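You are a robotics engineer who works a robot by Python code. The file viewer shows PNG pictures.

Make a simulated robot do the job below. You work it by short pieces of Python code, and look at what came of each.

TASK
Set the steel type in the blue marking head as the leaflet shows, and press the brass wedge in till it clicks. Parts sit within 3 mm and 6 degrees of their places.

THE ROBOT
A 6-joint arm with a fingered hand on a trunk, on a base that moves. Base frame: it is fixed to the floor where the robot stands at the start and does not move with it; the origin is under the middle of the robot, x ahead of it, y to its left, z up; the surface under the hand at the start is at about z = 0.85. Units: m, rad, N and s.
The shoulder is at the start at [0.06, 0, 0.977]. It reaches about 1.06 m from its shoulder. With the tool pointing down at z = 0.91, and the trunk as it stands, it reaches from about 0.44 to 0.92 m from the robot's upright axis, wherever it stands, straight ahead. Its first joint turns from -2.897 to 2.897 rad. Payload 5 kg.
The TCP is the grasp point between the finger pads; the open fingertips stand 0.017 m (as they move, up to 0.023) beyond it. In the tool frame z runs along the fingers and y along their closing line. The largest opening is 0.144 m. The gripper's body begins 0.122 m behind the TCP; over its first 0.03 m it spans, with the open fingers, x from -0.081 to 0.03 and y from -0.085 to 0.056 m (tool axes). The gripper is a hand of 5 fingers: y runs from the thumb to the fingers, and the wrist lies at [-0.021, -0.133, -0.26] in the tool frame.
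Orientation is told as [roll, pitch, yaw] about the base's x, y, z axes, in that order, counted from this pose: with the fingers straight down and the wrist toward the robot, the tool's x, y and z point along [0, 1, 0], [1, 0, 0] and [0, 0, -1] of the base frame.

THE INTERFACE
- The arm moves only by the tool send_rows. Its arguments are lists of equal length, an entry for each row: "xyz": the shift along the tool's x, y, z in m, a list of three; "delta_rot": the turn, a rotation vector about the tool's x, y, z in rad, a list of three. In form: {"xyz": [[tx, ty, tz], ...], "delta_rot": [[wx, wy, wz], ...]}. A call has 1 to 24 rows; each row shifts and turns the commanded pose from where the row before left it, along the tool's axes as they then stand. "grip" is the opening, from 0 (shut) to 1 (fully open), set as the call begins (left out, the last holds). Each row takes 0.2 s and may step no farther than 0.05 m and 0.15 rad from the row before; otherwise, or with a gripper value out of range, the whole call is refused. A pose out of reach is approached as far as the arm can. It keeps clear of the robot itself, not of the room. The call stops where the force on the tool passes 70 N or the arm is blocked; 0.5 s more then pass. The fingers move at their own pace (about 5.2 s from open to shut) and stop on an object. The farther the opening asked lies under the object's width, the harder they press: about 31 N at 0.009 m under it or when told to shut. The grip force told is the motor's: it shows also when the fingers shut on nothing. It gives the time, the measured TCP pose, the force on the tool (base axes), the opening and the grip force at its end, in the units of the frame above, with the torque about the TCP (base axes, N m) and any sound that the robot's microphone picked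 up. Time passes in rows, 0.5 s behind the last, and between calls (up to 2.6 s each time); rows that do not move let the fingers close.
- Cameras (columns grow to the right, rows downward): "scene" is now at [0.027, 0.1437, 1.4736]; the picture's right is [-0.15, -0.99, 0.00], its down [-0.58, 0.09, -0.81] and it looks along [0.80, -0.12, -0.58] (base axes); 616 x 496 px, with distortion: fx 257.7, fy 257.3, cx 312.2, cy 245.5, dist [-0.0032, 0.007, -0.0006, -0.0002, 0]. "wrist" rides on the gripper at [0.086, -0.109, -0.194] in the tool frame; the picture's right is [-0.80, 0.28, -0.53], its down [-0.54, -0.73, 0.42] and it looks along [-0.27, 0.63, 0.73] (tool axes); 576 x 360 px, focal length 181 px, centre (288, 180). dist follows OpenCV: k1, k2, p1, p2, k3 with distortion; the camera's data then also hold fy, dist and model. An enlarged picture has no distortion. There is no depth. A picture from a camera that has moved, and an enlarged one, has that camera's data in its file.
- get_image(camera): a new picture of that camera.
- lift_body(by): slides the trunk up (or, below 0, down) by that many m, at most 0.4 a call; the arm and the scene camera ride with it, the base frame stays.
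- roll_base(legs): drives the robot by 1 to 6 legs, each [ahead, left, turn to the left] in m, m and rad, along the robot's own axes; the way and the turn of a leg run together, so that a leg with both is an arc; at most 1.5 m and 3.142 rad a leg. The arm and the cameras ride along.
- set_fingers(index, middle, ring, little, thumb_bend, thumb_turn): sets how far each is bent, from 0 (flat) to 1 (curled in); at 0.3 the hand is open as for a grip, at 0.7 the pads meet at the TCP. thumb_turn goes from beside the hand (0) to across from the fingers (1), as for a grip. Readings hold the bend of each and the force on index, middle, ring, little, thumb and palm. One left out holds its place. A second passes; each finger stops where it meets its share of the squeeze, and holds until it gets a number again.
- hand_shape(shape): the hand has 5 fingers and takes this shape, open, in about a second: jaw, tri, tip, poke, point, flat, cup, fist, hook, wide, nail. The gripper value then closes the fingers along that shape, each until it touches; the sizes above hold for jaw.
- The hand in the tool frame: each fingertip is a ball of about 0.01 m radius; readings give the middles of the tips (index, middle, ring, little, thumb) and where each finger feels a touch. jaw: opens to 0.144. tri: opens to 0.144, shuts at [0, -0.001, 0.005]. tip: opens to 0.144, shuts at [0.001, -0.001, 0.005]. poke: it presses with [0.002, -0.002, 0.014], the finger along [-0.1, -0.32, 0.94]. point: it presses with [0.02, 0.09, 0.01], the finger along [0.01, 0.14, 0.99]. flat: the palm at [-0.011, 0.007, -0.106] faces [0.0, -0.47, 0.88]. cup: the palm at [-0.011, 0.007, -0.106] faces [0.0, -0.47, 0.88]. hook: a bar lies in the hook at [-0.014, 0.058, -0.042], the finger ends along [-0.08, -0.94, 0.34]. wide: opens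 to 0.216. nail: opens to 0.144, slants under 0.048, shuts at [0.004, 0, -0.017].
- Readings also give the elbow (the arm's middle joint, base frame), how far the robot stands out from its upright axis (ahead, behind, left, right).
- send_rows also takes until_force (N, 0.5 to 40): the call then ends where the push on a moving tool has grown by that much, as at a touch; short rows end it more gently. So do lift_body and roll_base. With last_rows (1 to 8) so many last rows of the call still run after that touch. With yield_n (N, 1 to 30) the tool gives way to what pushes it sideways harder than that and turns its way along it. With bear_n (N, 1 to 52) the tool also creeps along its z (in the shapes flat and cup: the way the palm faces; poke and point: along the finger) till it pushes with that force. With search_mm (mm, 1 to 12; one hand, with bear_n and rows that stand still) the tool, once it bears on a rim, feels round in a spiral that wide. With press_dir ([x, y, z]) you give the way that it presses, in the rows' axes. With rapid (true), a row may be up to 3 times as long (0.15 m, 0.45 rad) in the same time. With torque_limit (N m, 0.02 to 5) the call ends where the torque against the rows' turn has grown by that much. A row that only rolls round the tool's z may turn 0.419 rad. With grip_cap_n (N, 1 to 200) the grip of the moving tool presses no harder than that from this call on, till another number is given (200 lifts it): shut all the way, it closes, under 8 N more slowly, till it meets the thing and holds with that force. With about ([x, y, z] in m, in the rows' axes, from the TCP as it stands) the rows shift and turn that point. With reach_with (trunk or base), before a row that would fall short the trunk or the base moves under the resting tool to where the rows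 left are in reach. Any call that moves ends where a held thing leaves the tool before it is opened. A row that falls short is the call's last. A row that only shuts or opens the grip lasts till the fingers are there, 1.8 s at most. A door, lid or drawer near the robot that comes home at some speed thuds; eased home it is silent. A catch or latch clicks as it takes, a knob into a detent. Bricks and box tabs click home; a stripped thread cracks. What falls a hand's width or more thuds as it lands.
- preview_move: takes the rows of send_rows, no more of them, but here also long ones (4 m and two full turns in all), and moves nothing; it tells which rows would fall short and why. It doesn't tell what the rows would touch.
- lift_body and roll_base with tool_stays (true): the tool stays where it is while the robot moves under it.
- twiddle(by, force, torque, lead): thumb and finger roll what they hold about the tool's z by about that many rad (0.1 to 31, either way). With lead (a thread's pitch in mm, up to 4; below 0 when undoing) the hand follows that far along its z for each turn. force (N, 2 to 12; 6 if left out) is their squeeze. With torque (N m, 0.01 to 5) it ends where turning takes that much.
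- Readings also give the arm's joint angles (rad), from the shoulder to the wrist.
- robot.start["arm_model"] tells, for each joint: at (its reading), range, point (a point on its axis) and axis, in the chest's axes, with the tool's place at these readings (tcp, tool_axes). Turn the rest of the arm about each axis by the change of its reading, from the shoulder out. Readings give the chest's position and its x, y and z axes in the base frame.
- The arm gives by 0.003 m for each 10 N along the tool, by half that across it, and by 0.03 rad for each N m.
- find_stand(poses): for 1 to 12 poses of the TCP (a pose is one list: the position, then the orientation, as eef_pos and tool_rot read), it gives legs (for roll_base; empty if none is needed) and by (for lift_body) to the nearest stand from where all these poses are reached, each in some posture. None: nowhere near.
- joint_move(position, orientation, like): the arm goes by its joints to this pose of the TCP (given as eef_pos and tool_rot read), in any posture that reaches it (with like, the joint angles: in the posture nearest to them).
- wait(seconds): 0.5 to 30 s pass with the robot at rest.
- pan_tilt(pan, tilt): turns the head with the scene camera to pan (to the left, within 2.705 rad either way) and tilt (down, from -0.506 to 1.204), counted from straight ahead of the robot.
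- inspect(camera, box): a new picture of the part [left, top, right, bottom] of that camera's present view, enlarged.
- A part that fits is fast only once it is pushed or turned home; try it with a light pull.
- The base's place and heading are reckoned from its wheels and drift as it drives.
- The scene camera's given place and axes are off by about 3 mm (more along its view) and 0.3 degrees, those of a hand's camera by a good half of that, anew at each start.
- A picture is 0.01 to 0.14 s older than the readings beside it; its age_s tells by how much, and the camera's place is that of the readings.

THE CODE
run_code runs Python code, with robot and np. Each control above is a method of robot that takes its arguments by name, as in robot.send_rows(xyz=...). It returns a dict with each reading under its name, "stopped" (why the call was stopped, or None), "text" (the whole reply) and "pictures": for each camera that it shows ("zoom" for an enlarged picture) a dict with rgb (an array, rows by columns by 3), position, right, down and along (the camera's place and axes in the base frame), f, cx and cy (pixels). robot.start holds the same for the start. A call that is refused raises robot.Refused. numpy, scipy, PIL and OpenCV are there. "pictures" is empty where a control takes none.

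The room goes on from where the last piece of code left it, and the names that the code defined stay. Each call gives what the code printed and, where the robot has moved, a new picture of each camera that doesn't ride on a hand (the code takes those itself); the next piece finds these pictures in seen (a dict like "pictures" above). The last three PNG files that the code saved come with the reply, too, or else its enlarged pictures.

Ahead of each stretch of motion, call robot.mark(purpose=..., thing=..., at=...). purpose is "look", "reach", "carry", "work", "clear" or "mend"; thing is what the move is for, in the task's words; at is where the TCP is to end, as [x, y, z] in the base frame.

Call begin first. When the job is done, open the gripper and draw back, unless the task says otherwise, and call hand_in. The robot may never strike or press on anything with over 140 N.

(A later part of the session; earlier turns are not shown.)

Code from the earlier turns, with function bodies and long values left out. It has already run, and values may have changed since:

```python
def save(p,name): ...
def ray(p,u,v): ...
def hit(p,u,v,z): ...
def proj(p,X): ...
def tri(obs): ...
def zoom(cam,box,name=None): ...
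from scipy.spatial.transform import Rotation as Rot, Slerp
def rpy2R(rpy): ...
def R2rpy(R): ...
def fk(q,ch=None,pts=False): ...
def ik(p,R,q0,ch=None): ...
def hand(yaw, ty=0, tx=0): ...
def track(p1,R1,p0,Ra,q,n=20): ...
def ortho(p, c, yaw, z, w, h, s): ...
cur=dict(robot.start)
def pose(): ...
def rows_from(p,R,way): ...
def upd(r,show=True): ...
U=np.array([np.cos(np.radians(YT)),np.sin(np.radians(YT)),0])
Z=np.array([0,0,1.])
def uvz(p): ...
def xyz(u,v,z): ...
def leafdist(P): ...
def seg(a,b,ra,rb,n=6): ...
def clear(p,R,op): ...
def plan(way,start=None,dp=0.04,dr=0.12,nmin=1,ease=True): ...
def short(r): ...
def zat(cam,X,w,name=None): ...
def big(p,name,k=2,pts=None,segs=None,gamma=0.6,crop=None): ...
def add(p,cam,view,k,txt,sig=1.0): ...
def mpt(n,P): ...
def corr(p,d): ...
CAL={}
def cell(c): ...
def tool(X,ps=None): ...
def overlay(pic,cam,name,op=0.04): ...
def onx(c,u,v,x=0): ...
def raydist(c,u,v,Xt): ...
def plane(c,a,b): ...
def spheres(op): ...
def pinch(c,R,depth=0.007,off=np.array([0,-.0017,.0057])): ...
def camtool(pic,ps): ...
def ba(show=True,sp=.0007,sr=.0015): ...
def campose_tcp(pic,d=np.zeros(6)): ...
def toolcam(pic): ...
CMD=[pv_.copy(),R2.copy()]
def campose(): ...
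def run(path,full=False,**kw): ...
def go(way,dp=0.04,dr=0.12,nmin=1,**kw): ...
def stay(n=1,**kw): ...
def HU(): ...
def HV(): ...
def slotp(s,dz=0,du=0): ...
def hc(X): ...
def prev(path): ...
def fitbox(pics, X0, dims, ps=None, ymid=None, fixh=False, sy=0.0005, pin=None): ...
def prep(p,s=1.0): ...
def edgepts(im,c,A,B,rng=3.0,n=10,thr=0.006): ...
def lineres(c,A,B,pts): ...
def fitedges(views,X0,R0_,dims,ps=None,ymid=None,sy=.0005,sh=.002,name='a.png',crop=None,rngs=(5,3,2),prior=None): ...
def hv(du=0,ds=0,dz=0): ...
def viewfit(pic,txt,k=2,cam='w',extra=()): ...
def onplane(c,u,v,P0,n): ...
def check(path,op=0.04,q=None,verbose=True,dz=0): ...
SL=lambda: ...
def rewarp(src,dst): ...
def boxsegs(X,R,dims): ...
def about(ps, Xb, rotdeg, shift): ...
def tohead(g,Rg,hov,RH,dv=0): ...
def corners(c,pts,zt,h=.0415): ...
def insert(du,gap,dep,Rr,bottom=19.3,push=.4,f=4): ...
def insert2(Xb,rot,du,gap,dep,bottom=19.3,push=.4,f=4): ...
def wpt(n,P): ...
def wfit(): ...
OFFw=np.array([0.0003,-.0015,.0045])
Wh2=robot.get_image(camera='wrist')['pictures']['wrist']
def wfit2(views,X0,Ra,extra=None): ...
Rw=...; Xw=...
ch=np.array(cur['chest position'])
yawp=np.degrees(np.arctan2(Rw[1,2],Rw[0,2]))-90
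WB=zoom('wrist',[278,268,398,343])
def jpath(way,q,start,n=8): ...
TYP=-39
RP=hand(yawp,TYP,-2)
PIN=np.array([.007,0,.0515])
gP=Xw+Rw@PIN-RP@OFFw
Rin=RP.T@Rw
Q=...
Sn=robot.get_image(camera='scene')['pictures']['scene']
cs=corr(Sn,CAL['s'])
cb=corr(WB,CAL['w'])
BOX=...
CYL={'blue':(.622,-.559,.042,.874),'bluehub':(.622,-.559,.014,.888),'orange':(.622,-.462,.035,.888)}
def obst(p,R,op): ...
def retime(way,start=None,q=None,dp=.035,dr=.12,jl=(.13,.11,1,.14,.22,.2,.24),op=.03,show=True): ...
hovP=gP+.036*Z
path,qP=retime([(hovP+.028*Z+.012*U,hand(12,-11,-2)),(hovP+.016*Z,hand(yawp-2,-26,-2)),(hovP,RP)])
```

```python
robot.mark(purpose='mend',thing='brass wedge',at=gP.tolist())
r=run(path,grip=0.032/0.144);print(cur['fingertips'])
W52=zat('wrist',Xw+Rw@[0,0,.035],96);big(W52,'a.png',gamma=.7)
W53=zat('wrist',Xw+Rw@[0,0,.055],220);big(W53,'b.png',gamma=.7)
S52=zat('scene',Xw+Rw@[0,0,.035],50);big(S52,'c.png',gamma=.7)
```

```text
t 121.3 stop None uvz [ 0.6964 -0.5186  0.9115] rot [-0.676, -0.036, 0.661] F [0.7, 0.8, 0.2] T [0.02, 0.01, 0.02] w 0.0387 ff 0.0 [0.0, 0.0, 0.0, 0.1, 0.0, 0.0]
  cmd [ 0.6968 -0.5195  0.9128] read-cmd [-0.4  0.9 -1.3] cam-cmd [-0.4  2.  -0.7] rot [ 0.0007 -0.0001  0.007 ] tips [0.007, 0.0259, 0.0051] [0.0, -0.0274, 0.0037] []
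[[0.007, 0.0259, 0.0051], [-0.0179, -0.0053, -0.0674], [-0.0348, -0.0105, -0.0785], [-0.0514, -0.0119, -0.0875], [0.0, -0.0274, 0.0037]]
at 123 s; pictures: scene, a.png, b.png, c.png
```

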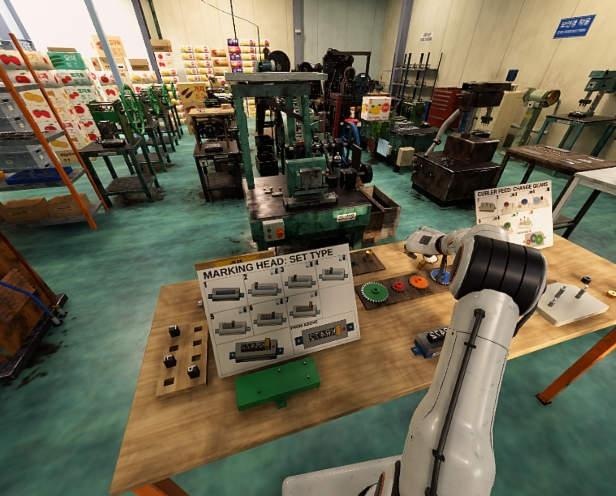

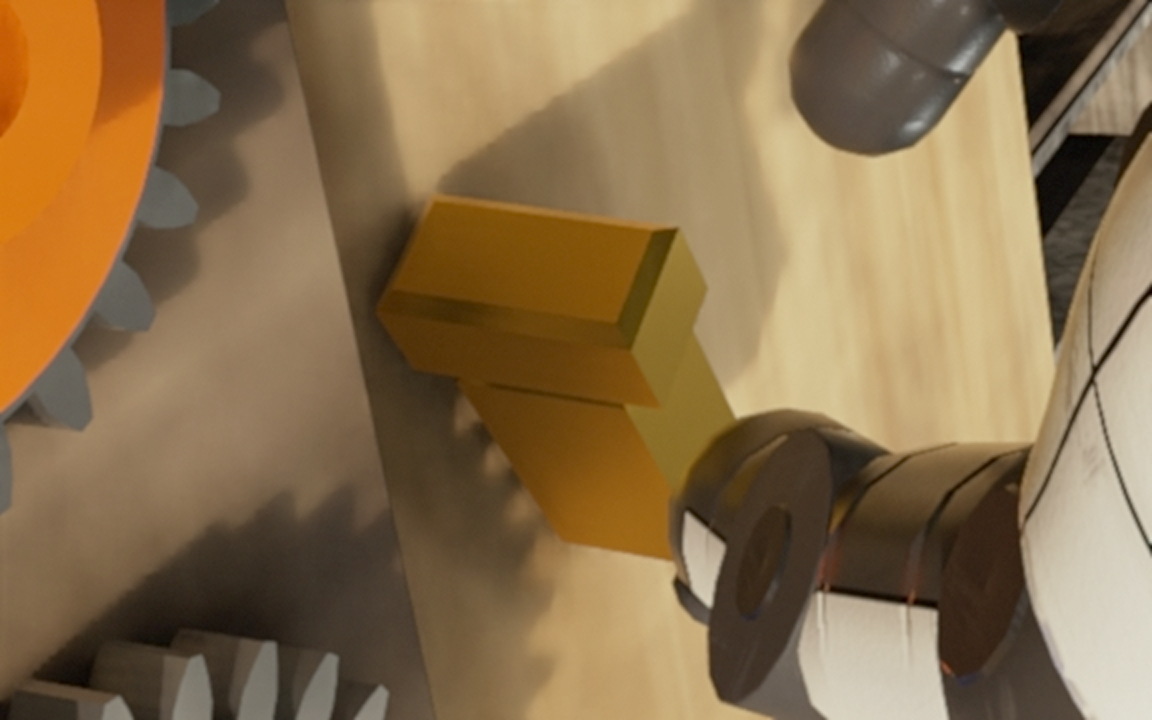

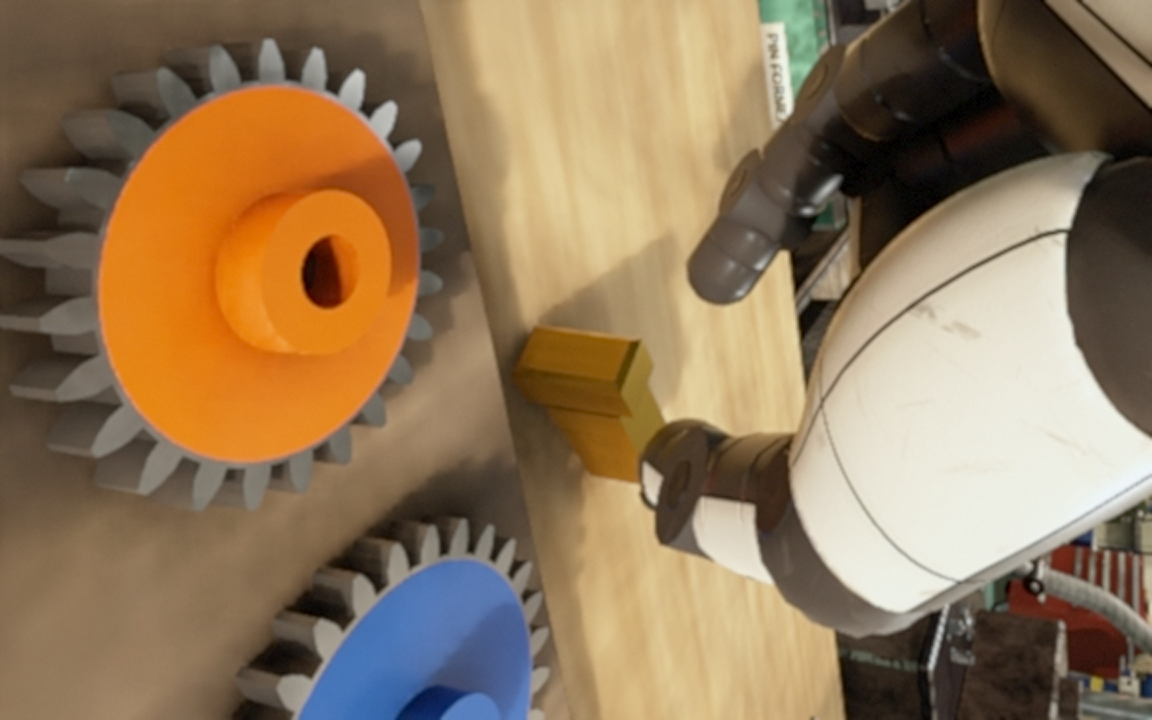

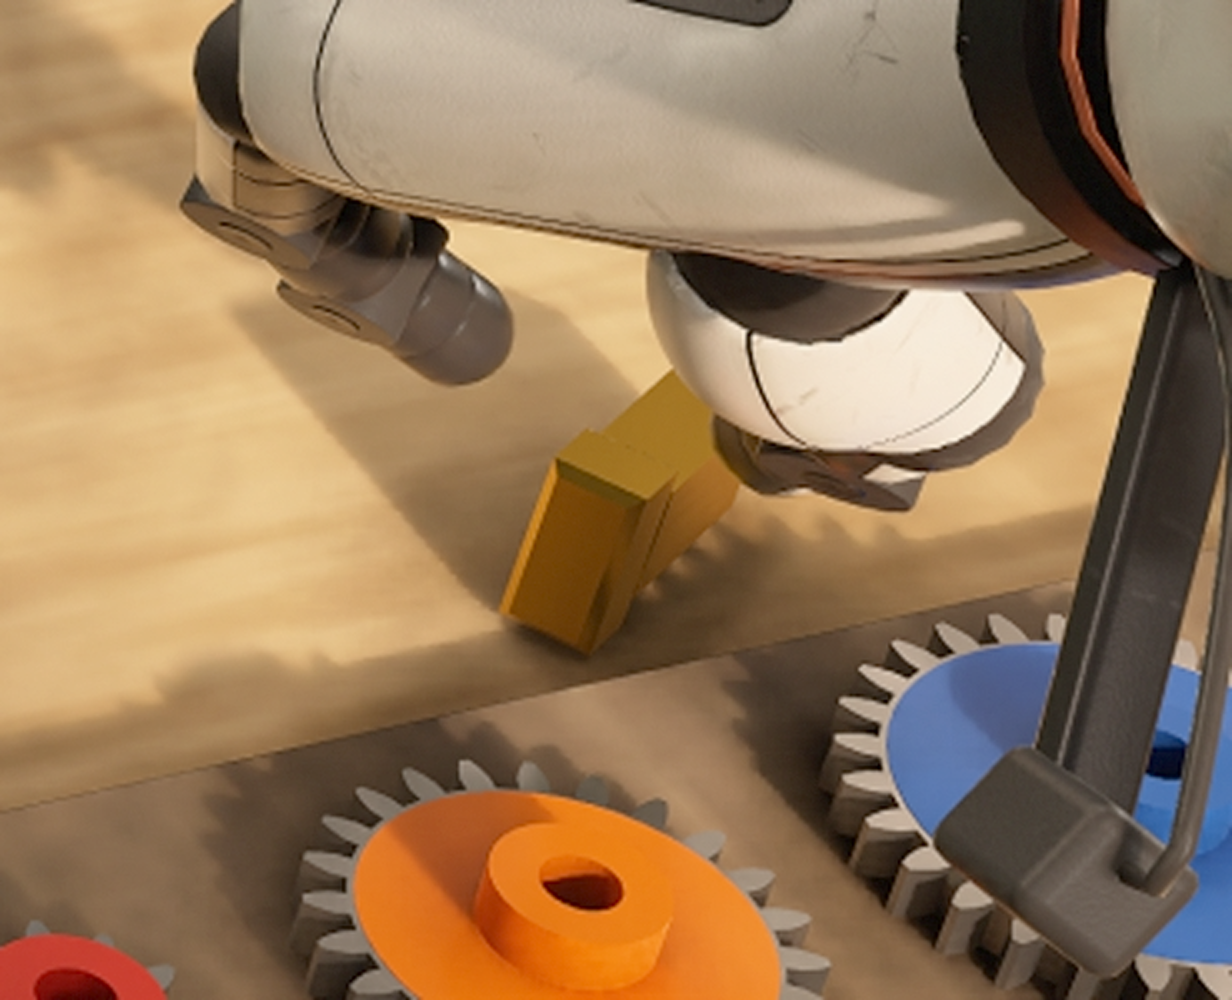

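```python
r=upd(robot.set_fingers(index=0.52,middle=1.0,ring=1.0,little=1.0),False);short(r);print(cur['fingertips'])
CYL={'blue':(.6153,-.5575,.042,.872),'bluehub':(.6153,-.5575,.014,.884),'orange':(.619,-.452,.035,.872),'orangehub':(.619,-.452,.014,.884)};BOX['board']=([.565,-.78,.85],[.673,-.21,.860]);BOX['white']=([.31,-.99,.85],[.46,-.74,.875])
c=corr(W52,CAL['w'])
L2=[((16,8,58),(678,226)),((16,-8,58),(631,349)),((16,8,45),(708,286)),((16,-8,45),(659,406)),((-16,-8,58),(376,312)),((-16,-8,45),(410,366)),((14,-6,60),(617,323)),((14,6,60),(655,230)),((-11,-8,2),(563,541)),((-11,-8,42),(458,380)),((11,-8,42),(623,405))]
onT=lambda X,R:[((X+R@[-.016,0,.045])[2]-.8507)/.0015,((X+R@[-.011,0,.002])[2]-(X+R@[-.016,0,.045])[2])/.0003,R[2,1]/.005]
X2,R2_=wfit2([(c,2,L2)],Xw,Rw,lambda X,R:onT(X,R)+list((X+R@[0,0,.052]-Xw-Rw@[0,0,.052])/.0012))
print((X2+R2_@[0,0,.052]-Xw-Rw@[0,0,.052])@Rw,np.degrees(np.arctan2(R2_[1,2],R2_[0,2])))
L3=[((16,8,58),(555,459)),((16,-8,58),(647,501)),((16,8,45),(588,429)),((16,-8,45),(679,470)),((-16,8,58),(499,610)),((-16,-8,58),(592,654))]
X3,R3_=wfit2([(corr(S52,CAL['s']),2,L3)],Xw,Rw,onT);print((X3+R3_@[0,0,.052]-Xw-Rw@[0,0,.052])@Rw,np.degrees(np.arctan2(R3_[1,2],R3_[0,2])))
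ps=campose_tcp(W52)
for px in(.007,.009,.011):
    for tx in(-2,0):
        R_=hand(yawp,TYP,tx);g_=X2+R2_@[px,0,.0515]-R_@OFFw;print(px,tx,obst(g_,R_,.04),obst(g_,R_,.016))
```

```text
t 125.8 stop None uvz [ 0.6966 -0.5183  0.9113] rot [-0.676, -0.036, 0.661] F [-0.1, -0.7, -0.9] T [-0.02, 0.01, 0.01] w 0.0548 ff 0.0 [0.1, 0.0, 0.0, 0.0, 0.0, 0.0]
[[0.0095, 0.0417, 0.0055], [-0.0173, -0.0099, -0.0809], [-0.0359, -0.0146, -0.0885], [-0.0519, -0.0135, -0.0946], [0.0, -0.0274, 0.0037]]
res [ 0.2 -0.8 -0.7 -0.5 -0.9 -0.3  1.3  0.6 -1.  -2.4  2.3  0.1 -1.5 -1.8 -2.  -1.4 -2.2 -2.   0.9  3.2  3.4  5.2 -0.6 -0.3  0.4  0.5 -0.9  0.3] sd [0.6 0.3 0.4] [0.2 0.2 0.2]
[ 0.0004 -0.0001 -0.0012] 127.89500913946273
res [-0.1 -1.3  0.4 -0.7 -0.4 -0.7  0.5  0.1  0.4  1.4 -0.9  1.1 -0.6  0.8  0.3] sd [1.7 1.2 1.5] [0.3 0.3 0.8]
[ 0.0003  0.0001 -0.0007] 127.86774766064833
0.007 -2 ('board', 0.0025) ('board', 0.0055)
0.007 0 ('board', 0.0036) ('board', 0.0061)
0.009 -2 ('board', 0.0045) ('board', 0.0073)
0.009 0 ('board', 0.0056) ('board', 0.0078)
0.011 -2 ('blue', 0.006) ('board', 0.0091)
0.011 0 ('blue', 0.0068) ('board', 0.0096)
at 126 s; pictures: scene
```

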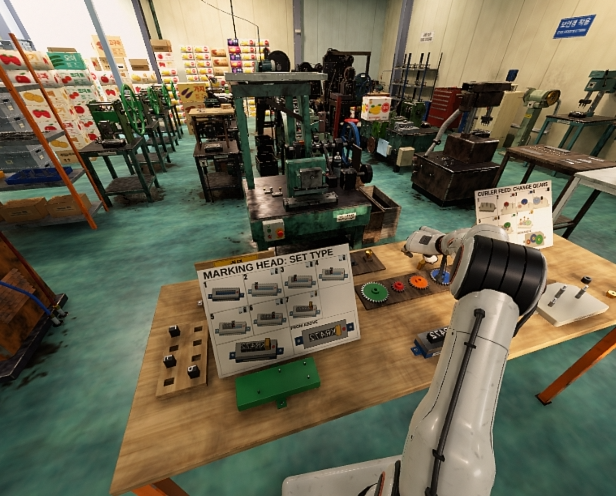

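```python
CMD[0]=ps[0].copy();Xw,Rw=X2,R2_;yawp=np.degrees(np.arctan2(Rw[1,2],Rw[0,2]))-90
PIN=np.array([.009,0,.0508]);OFFw=np.array([.0008,-.0015,.0045])
RP=hand(yawp-.3,TYP,-1);gP=Xw+Rw@PIN-RP@OFFw
r=go([(gP+.024*Z,RP),(gP,RP)],dp=0.009,grip=0.0405/0.144,until_force=3.5)
W54=zat('wrist',Xw+Rw@[0,0,.045],96);big(W54,'a.png',gamma=.7)
if not r['stopped'] and abs(cur['fingertips'][0][0])<.002:
    r=stay(1,grip=0,grip_cap_n=24)
    W55=zat('wrist',Xw+Rw@[0,0,.045],96);big(W55,'b.png',gamma=.7)
S55=zat('scene',Xw+Rw@[0,0,.035],50);big(S55,'c.png',gamma=.7)
```

```text
t 127.6 stop None uvz [ 0.6973 -0.5232  0.8778] rot [-0.675, -0.023, 0.661] F [0.9, 0.0, 1.5] T [-0.03, 0.02, 0.0] w 0.04 ff 0.1 [0.1, 0.0, 0.1, 0.0, 0.8, 0.0]
  cmd [ 0.698  -0.5219  0.8793] read-cmd [-0.7 -1.3 -1.5] cam-cmd [-0.6  0.1 -0.5] rot [ 0.0068 -0.0024  0.0036] tips [-0.0006, 0.0306, 0.0068] [0.0001, -0.0316, 0.0045] [('touch', [None, None, None, None, [0.0047, -0.0361, 0.0178]])]
t 129.5 stop None uvz [ 0.6973 -0.523   0.8776] rot [-0.675, -0.025, 0.661] F [-0.1, 0.7, 0.3] T [0.03, -0.03, 0.0] w 0.0098 ff 24.4 [22.8, 0.1, 0.0, 0.0, 22.5, 0.1]
  cmd [ 0.698  -0.5219  0.8793] read-cmd [-0.8 -1.1 -1.7] cam-cmd [-0.6  0.2 -0.7] rot [ 0.0078 -0.0029  0.0034] tips [0.0011, 0.0138, 0.007] [-0.0007, -0.0174, 0.004] [('mean force', [-0.13, 0.02, 0.05]), ('touch', [[0.0006, 0.0067, 0.0061], None, None, None, [0.001, -0.0092, 0.004]])]
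at 129 s; pictures: scene, a.png, b.png, c.png
```

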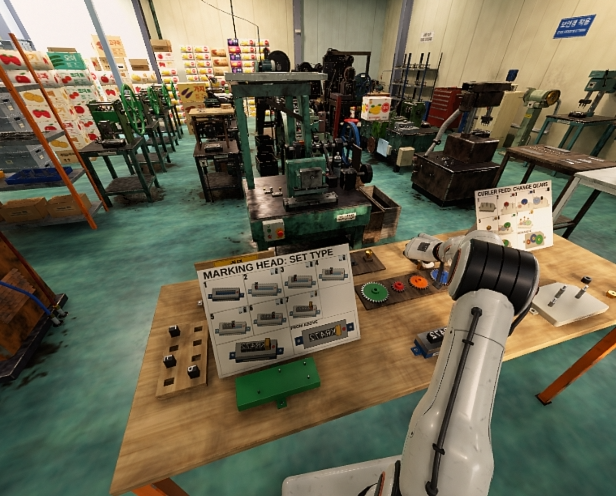

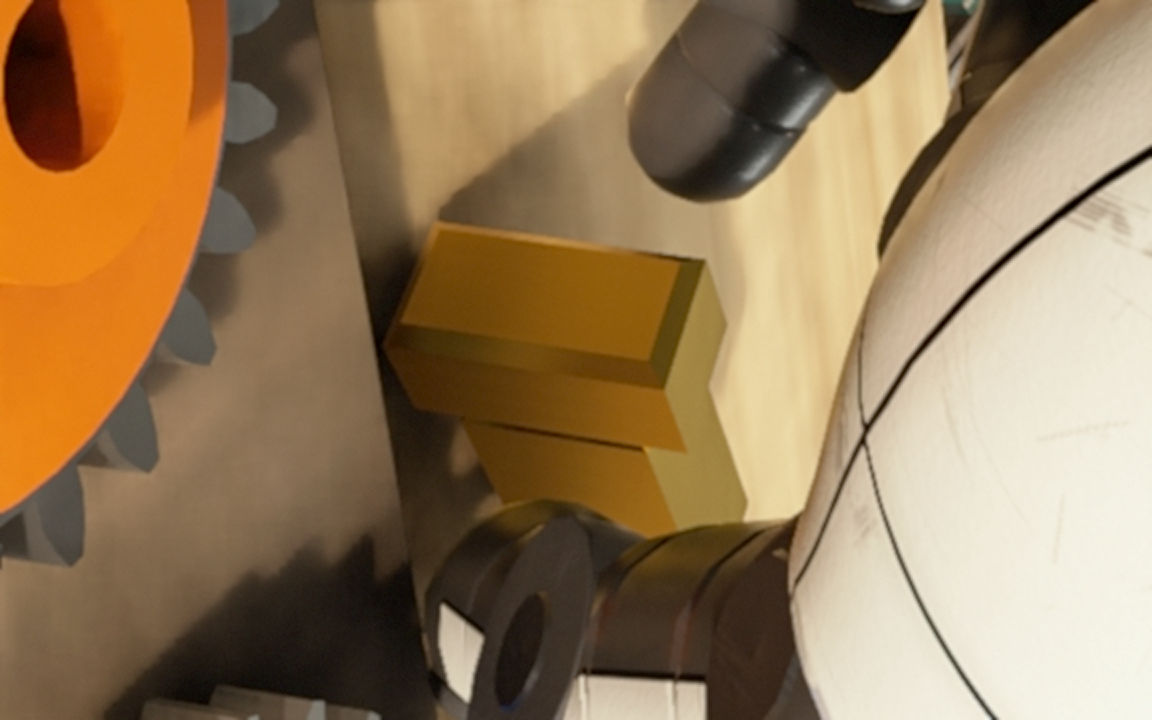

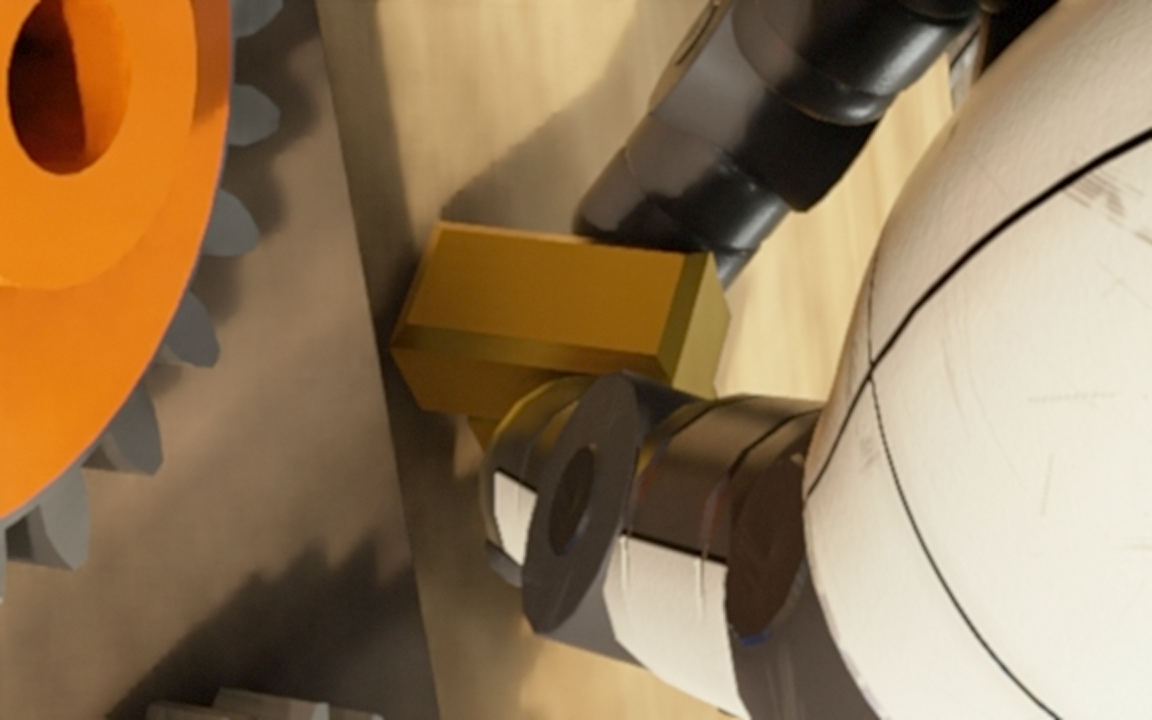

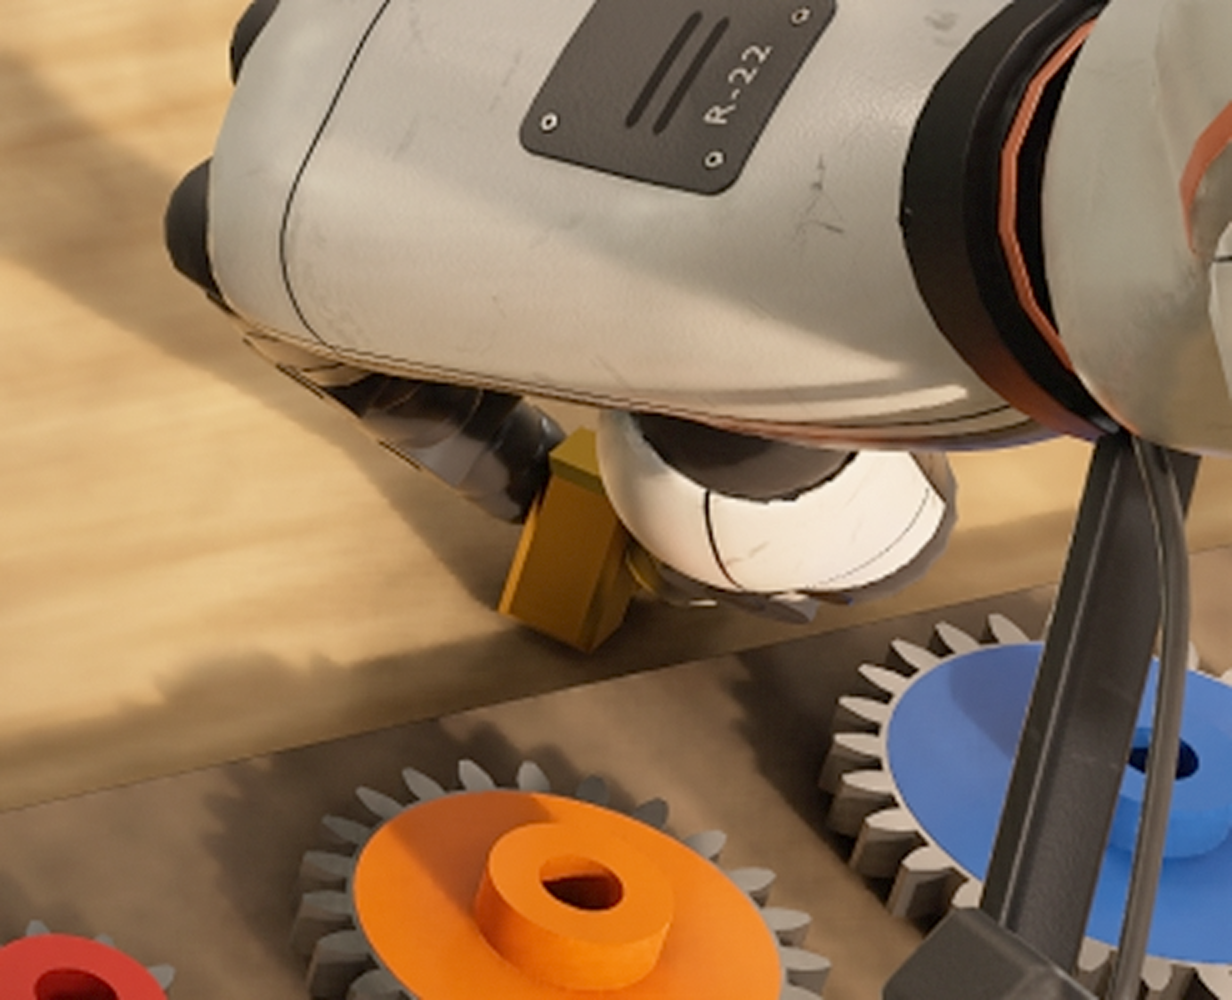

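```python
ps=campose_tcp(W55);c=corr(W55,CAL['w'])
L4=[((16,8,58),(711,252)),((16,-8,58),(671,379)),((16,8,45),(732,316)),((-16,-8,58),(391,348)),((-16,-8,45),(420,409)),((14,-6,60),(658,353)),((14,6,60),(688,254)),((-14,6,60),(442,227)),((-14,-6,60),(406,323))]
X4,R4_=wfit2([(c,2,L4)],Xw,Rw,lambda X,R:[tool(X+R@PIN,ps)[1]/.0004+.0012/.0004]+list(Rot.from_matrix(R@Rw.T).as_rotvec()/.02))
Rin=ps[1].T@R4_;Xin=tool(X4,ps);print(np.degrees(Rot.from_matrix(Rw.T@R4_).as_rotvec()),'pinch in wedge',(ps[0]+ps[1]@[.0008,-.0012,.005]-X4)@R4_)
th=-45;R_=hand(th,0,0);Rt=np.array([-R_[:,0],np.cross(Z,-R_[:,0]),Z]).T;RE=Rt@Rin.T
SPOT=xyz(.50,-.475,.8507);gE=SPOT-RE@Xin;print(np.degrees(R2rpy(RE)),obst(gE,RE,.045))
sl=Slerp([0,1],Rot.from_matrix([RP,RE]))
way=[(gP+.035*Z,RP),(gP+.075*Z-.02*U,sl(.2).as_matrix()),(gE+.068*Z+.05*U,sl(.8).as_matrix()),(gE+.045*Z+.005*U,RE),(gE+.016*Z,RE)]
path,qE=retime(way,op=.016,dr=.135);t=prev(path[:23]+[(gE,RE)]);print(t[:200]);print([uvz(p_+R_@Xin).round(3) for p_,R_ in path])
```

```text
res [-0.  -0.8  2.1  1.8 -0.2  0.5 -1.4 -1.1  1.2 -0.1 -0.7 -0.5 -1.7  0.   0.3  0.7  0.6 -0.6 -0.2 -1.1  1.2 -0.1] sd [0.6 0.4 0.5] [0.3 0.4 0.4]
[-0.3461 -0.1447  1.8308] pinch in wedge [0.0077 0.0001 0.0497]
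[ 44.6471  -0.3941 -48.119 ] ('table', 0.0179)
[ 0.698 -0.522  0.897] [ 0.64  0.73  0.    1.4   1.06  0.59 -2.63] ('board', 0.0241)
[ 0.697 -0.522  0.925] [ 0.65  0.7   0.    1.38  0.97  0.62 -2.48] ('blue', 0.0455)
[ 0.691 -0.522  0.941] [ 0.66  0.68  0.    1.37  0.92  0.65 -2.32] ('blue', 0.0571)
[ 0.682 -0.522  0.952] [ 0.68  0.66  0.    1.37  0.91  0.68 -2.19] ('blue', 0.0639)
[ 0.673 -0.521  0.956] [ 0.7   0.64  0.    1.38  0.92  0.69 -2.08] ('bluehub', 0.0636)
[ 0.661 -0.519  0.96 ] [ 0.72  0.62  0.    1.41  0.93  0.71 -1.99] ('bluehub', 0.0637)
[ 0.647 -0.514  0.963] [ 0.75  0.6   0.    1.45  0.96  0.72 -1.9 ] ('bluehub', 0.0657)
[ 0.632 -0.508  0.965] [ 0.77  0.56  0.    1.5   0.99  0.73 -1.82] ('bluehub', 0.0704)
[ 0.615 -0.502  0.967] [ 0.8   0.53  0.    1.56  1.03  0.74 -1.75] ('orangehub', 0.0713)
[ 0.597 -0.495  0.969] [ 0.82  0.49  0.    1.62  1.06  0.75 -1.68] ('orangehub', 0.0742)
[ 0.58  -0.489  0.97 ] [ 0.85  0.46  0.    1.67  1.09  0.77 -1.61] ('orangehub', 0.0801)
[ 0.562 -0.485  0.971] [ 0.89  0.44  0.    1.73  1.11  0.78 -1.53] ('orangehub', 0.0854)
[ 0.546 -0.483  0.971] [ 0.92  0.42  0.    1.77  1.13  0.8  -1.46] ('orangehub', 0.0916)
[ 0.53  -0.483  0.97 ] [ 0.95  0.41  0.    1.81  1.14  0.82 -1.38] ('orange', 0.0971)
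[ 0.512 -0.483  0.964] [ 0.99  0.4   0.    1.85  1.17  0.84 -1.32] ('table', 0.0857)
[ 0.499 -0.483  0.952] [ 1.02  0.41  0.    1.88  1.2   0.85 -1.26] ('table', 0.068)
[ 0.493 -0.483  0.933] [ 1.03  0.44  0.    1.9   1.25  0.86 -1.3 ] ('table', 0.0476)
[ 0.491 -0.483  0.919] [ 1.04  0.46  0.    1.91  1.28  0.86 -1.35] ('table', 0.0339)
rows 18 max err 2.4808741421369626e-08
every row is in reach
fingertips at the last pose, as now bent (base frame): [[0.569, -0.413, 0.899], [0.507, -0.445, 0.947], [0.487, -0.457, 0.939], [0.473, -0.468, 0.934], [0.547, -0.393, 0.9]]
[array([ 0.721, -0.567,  0.879]), array([ 0.719, -0.567,  0.905]), array([ 0.71 , -0.567,  0.917]), array([ 0.698, -0.565,  0.924]), array([ 0.686, -0.563,  0.924]), array([ 0.672, -0.558,  0.924]), array([ 0.656, -0.55 ,  0.923]), array([ 0.638, -0.54 ,  0.922]), array([ 0.62 , -0.53 ,  0.921]), array([ 0.602, -0.519,  0.921]), array([ 0.584, -0.508,  0.92 ]), array([ 0.566, -0.499,  0.919]), array([ 0.55 , -0.492,  0.918]), array([ 0.535, -0.486,  0.916]), array([ 0.519, -0.481,  0.91 ]), array([ 0.507, -0.476,  0.899]), array([ 0.502, -0.475,  0.88 ]), array([ 0.5  , -0.475,  0.867])]
at 129 s; pictures: scene
```

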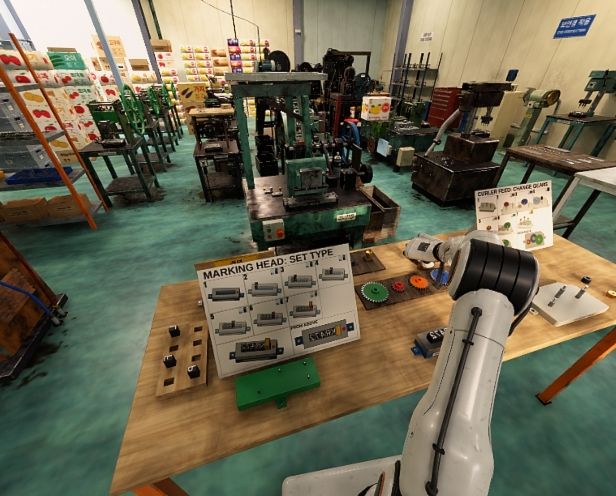

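```python
robot.mark(purpose='mend',thing='brass wedge',at=gE.tolist())
r=run(path)
W56=zat('wrist',CMD[0],96);big(W56,'a.png',gamma=.7)
S56=zat('scene',SPOT+.04*Z,60);big(S56,'b.png',gamma=.7)
```

```text
t 133.7 stop None uvz [ 0.4897 -0.4849  0.9187] rot [0.782, -0.002, -0.828] F [-0.5, 0.7, -0.7] T [0.0, 0.04, 0.0] w 0.0095 ff 23.7 [22.3, 0.0, 0.0, 0.1, 22.3, 0.0]
  cmd [ 0.4911 -0.4829  0.9194] read-cmd [-1.4 -2.  -0.7] cam-cmd [-1.1 -2.4  0.7] rot [0.0021 0.0048 0.0099] tips [0.0019, 0.0134, 0.0054] [-0.0007, -0.0174, 0.004] [('touch', [[0.0007, 0.0073, 0.0059], None, None, None, [0.0004, -0.0089, 0.0044]])]
at 134 s; pictures: scene, a.png, b.png
```

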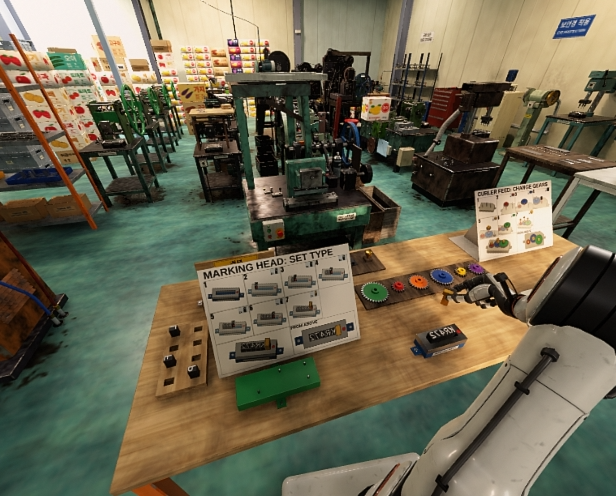

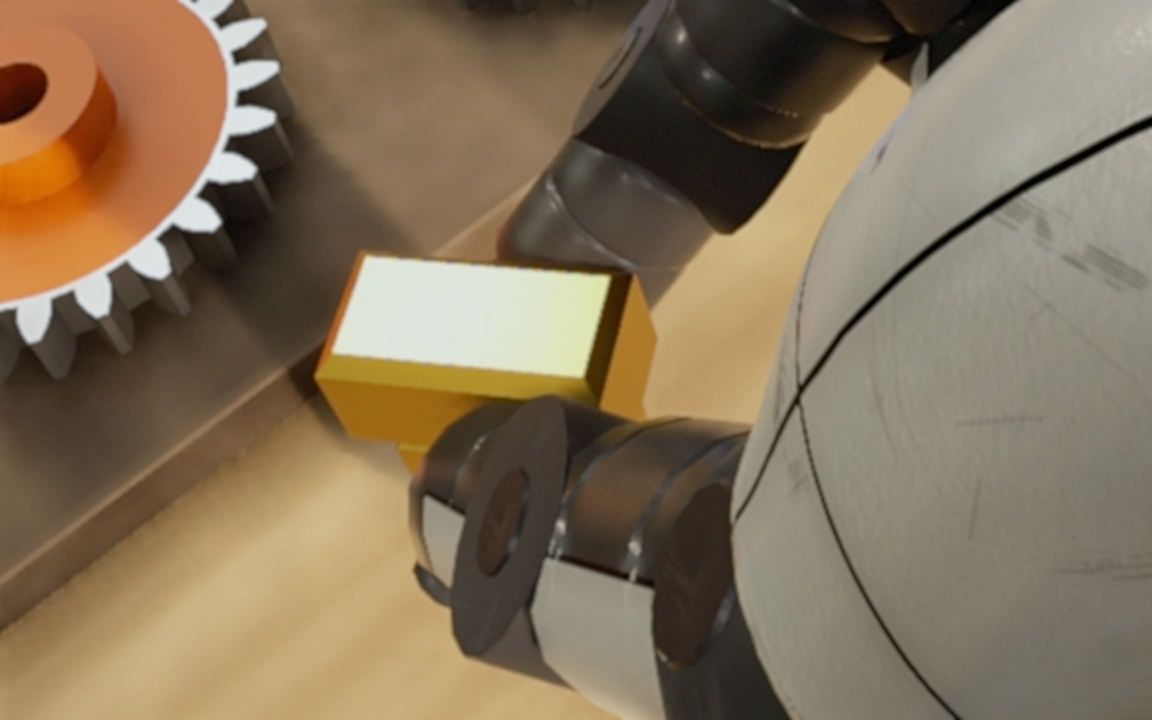

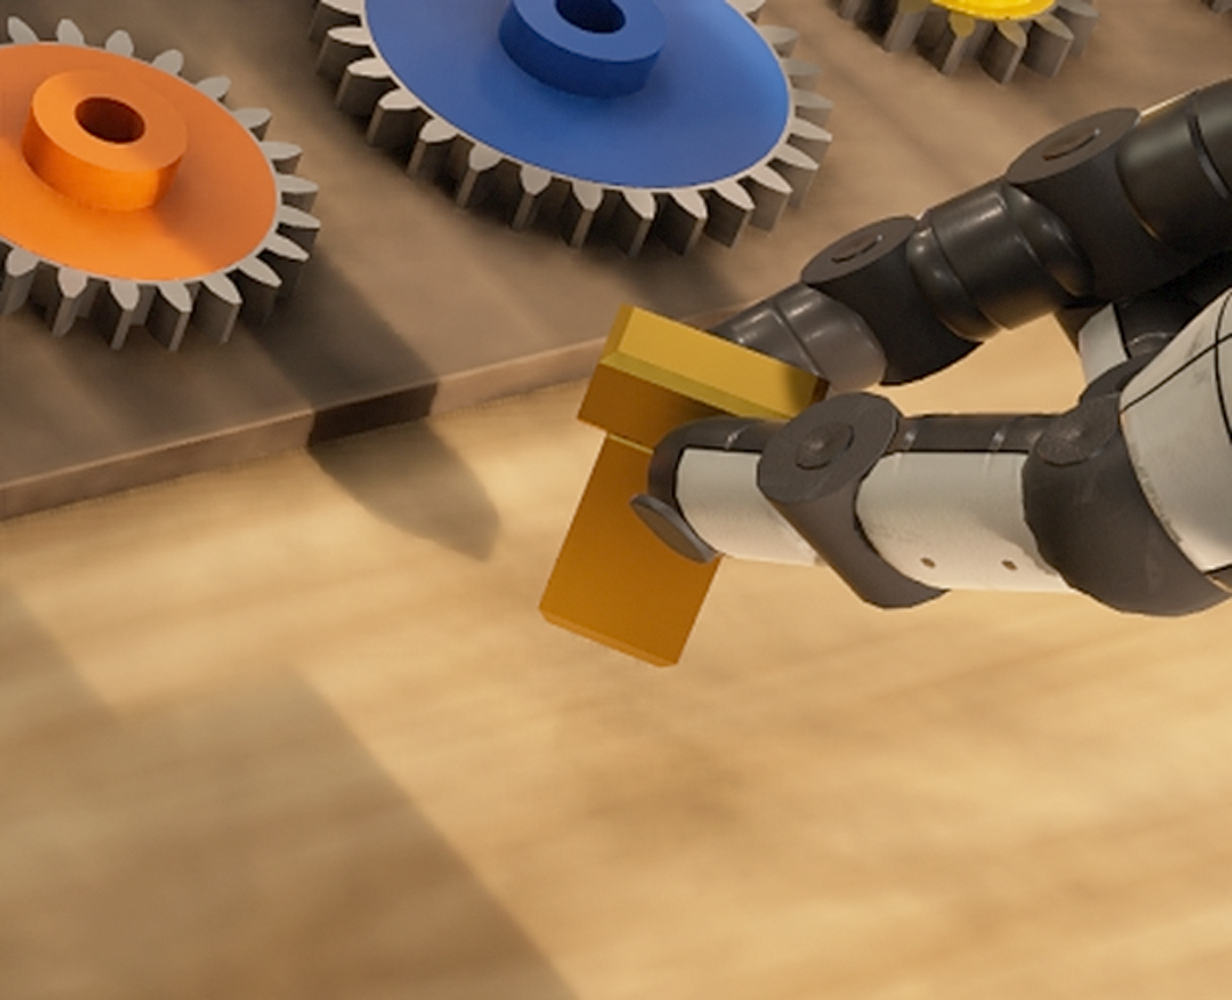

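```python
ps=campose_tcp(W56);c=corr(W56,CAL['w']);cs=corr(S56,CAL['s'])
L5=[((16,8,58),(635,274)),((16,8,45),(658,340)),((-16,-8,58),(314,376)),((-16,-8,45),(351,437)),((14,-6,60),(585,377)),((14,6,60),(611,276)),((-14,6,60),(365,256)),((-14,-6,60),(331,353))]
L6=[((-16,-8,58),(599,361)),((-16,-8,45),(577,418)),((-11,-8,2),(538,607)),((11,-8,2),(677,664)),((-16,8,58),(624,304)),((16,8,58),(830,383))]
Xp,Rp=ps[0]+ps[1]@Xin,ps[1]@Rin
Xa,Ra_=wfit2([(c,2,L5)],Xp,Rp);Xs,Rs_=wfit2([(cs,2,L6)],Xp,Rp,lambda X,R:list((X+R@PIN-Xp-Rp@PIN)/.0015))
print(uvz(Xp),uvz(Xa),uvz(Xs));print(Rp[:,2],Ra_[:,2],Rs_[:,2])
ax=(Rp[:,2]+Ra_[:,2]+Rs_[:,2])/3;ax/=np.linalg.norm(ax);rv=np.cross(ax,Z);print(np.degrees(rv))
if np.linalg.norm(rv)<.06:
    CMD[0]=ps[0].copy();Qr=Rot.from_rotvec(rv).as_matrix();p1=Xp+Qr@(CMD[0]-Xp);R1=Qr@CMD[1];h=Xp[2]-.8507
    r=run([(p1-Z*k,R1) for k in(h*.35,h*.65,h-.003,h-.0015,h,h+.0015,h+.003)],until_force=3);CMD[1]=R1
    S57=zat('scene',SPOT+.04*Z,60);big(S57,'b.png',gamma=.7)
```

```text
res [ 0.7 -0.4  0.3 -0.9  0.2  0.3 -1.1  0.6 -0.7  0.  -0.5  0.8  0.5  0.2  0.6 -0.7] sd [0.8 0.4 0.8] [0.5 0.5 0.4]
res [-0.1  0.5 -0.  -0.4  0.1  0.1 -0.1  0.1 -0.8 -0.5  1.   0.1 -0.3  0.1 -0.7] sd [0.8 0.8 0.9] [0.4 0.4 0.7]
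[ 0.4986 -0.4772  0.8673] [ 0.498  -0.4775  0.8682] [ 0.4982 -0.4781  0.8661]
[ 0.0048 -0.0021  1.    ] [0.0024 0.0133 0.9999] [-0.0003  0.0214  0.9998]
[ 0.6223 -0.1318  0.    ]
t 135.5 stop stopped in row 6: the force on the tool changed by as much as was asked; the commanded pose now lies on the row's line, as far along as the tool got uvz [ 0.4895 -0.4863  0.9048] rot [0.785, 0.006, -0.83] F [-0.6, -0.7, -0.8] T [-0.02, 0.03, 0.02] w 0.0095 ff 24.1 [22.5, 0.0, 0.1, 0.0, 22.5, 0.1]
time: 135.5
eef_pos: [0.556, -0.4086, 0.9048]
tool_rot: [0.785, 0.006, -0.83]
force: [-0.6, -0.7, -0.8]
ft_torque: [-0.02, 0.03, 0.02]
grip_width: 0.0095
finger_force: 24.1
shape: tip
bend: [0.67, 1.0, 1.0, 1.0, 0.66, 1.0]
finger forces: [22.5, 0.0, 0.1, 0.0, 22.5, 0.1]
fingertips: [[0.0018, 0.0126, 0.0057], [-0.0124, -0.0023, -0.0828], [-0.0364, -0.006, -0.0928], [-0.0524, -0.0085, -0.1005], [-0.0007, -0.0174, 0.004]]
touch: [[0.0014, 0.0068, 0.0065], -, -, -, [0.0015, -0.0083, 0.0041]]
joint angles: [1.042, 0.501, 0.0, 1.887, 1.272, 0.871, -1.363]
elbow: [0.16, -0.1755, 1.3471]
joints allow a turn about the tool's z of: [0.349, -1.571]
trunk travel left (down, up): [-0.465, 0.125]
robot x, y, heading: [0.0002, 0.0019, 0.001]
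stands out: [0.585, 0.319, 0.319, 0.533]
chest position: [0.0015, -0.0021, 1.0558]
chest axes: [[1.0, 0.0, -0.0006], [0.0, 1.0, 0.001], [0.0006, -0.001, 1.0]]
head pan, tilt: [-0.148, 0.621]
stopped in row 6: the force on the tool changed by as much as was asked; the commanded pose now lies on the row's line, as far along as the tool got
  cmd [ 0.4897 -0.4857  0.905 ] read-cmd [-0.2 -0.6 -0.2] cam-cmd [0.1 0.3 0.1] rot [-0.0004  0.0005  0.0004] tips [0.0018, 0.0126, 0.0057] [-0.0007, -0.0174, 0.004] [('touch', [[0.0014, 0.0068, 0.0065], None, None, None, [0.0015, -0.0083, 0.0041]]), ('stopped in row 6', "the force on the tool changed by as much as was asked; the commanded pose now lies on the row's line, as far along as the tool got")]
at 136 s; pictures: scene, b.png
```

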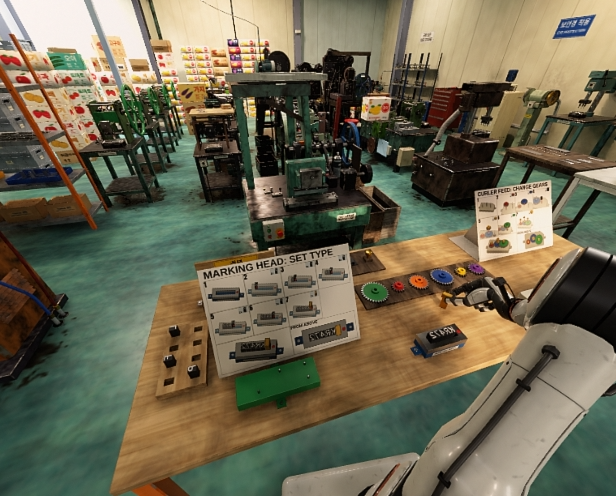

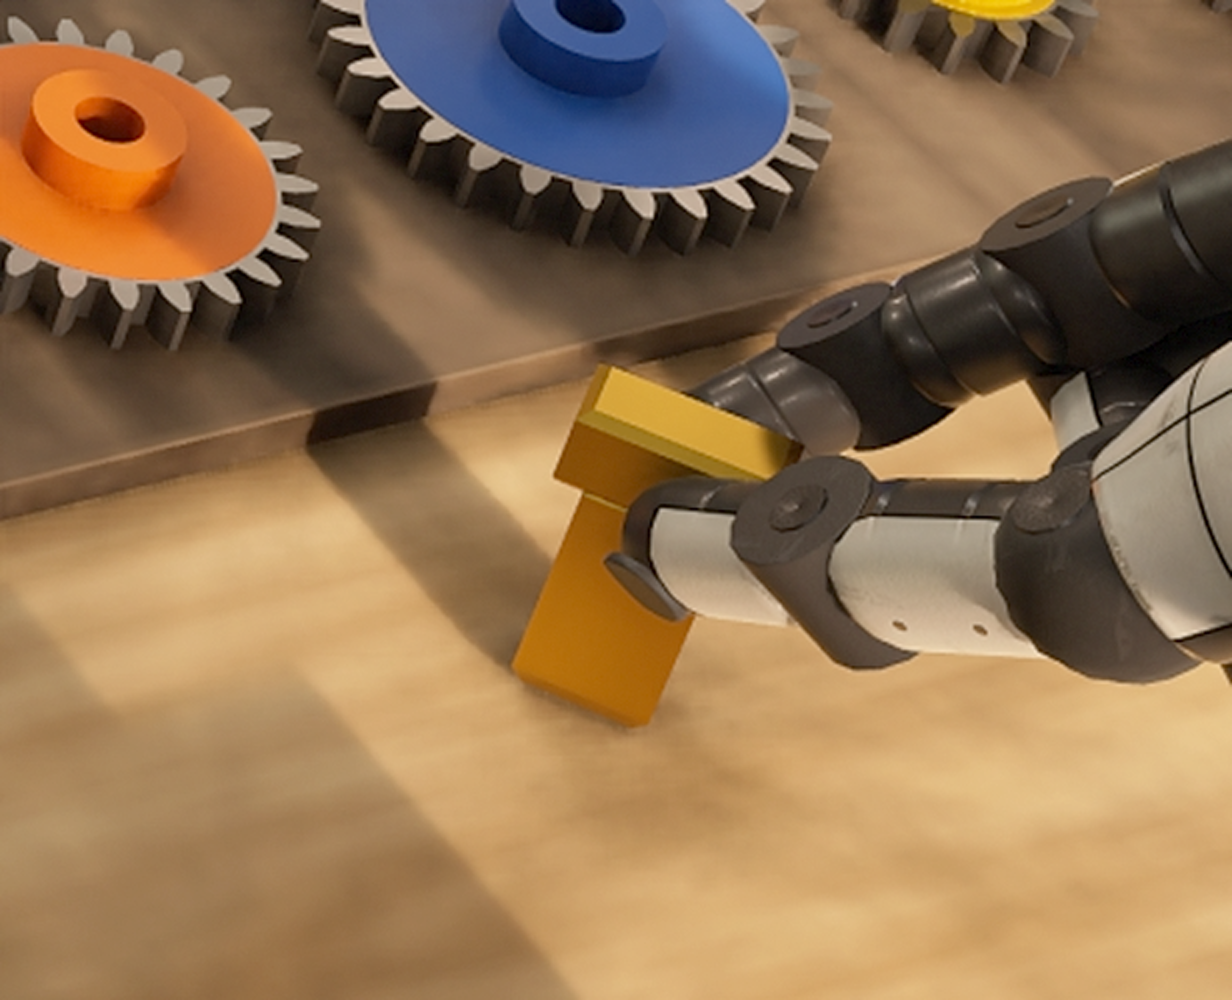

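```python
r=stay(1,grip=0.062/0.144,grip_cap_n=200)
r_=cur['fingertips'];print(r_)
W58=zat('wrist',SPOT+.045*Z,96);big(W58,'a.png',gamma=.7)
S58=zat('scene',SPOT+.04*Z,60);big(S58,'b.png',gamma=.7)
```

```text
t 137.4 stop None uvz [ 0.4898 -0.4863  0.9045] rot [0.785, 0.006, -0.83] F [0.7, 0.5, -0.5] T [0.0, -0.01, 0.0] w 0.0604 ff 0.0 [0.0, 0.0, 0.0, 0.0, 0.1, 0.0]
  cmd [ 0.4897 -0.4857  0.905 ] read-cmd [ 0.1 -0.7 -0.5] cam-cmd [ 0.4  0.3 -0.2] rot [0.0022 0.0072 0.0107] tips [0.0003, 0.0407, 0.0055] [-0.0004, -0.0424, 0.004] [('mean force', [-0.07, -0.07, 0.1])]
[[0.0003, 0.0407, 0.0055], [-0.0118, -0.005, -0.0669], [-0.0351, -0.0105, -0.0791], [-0.0523, -0.0106, -0.0879], [-0.0004, -0.0424, 0.004]]
at 137 s; pictures: scene, a.png, b.png
```

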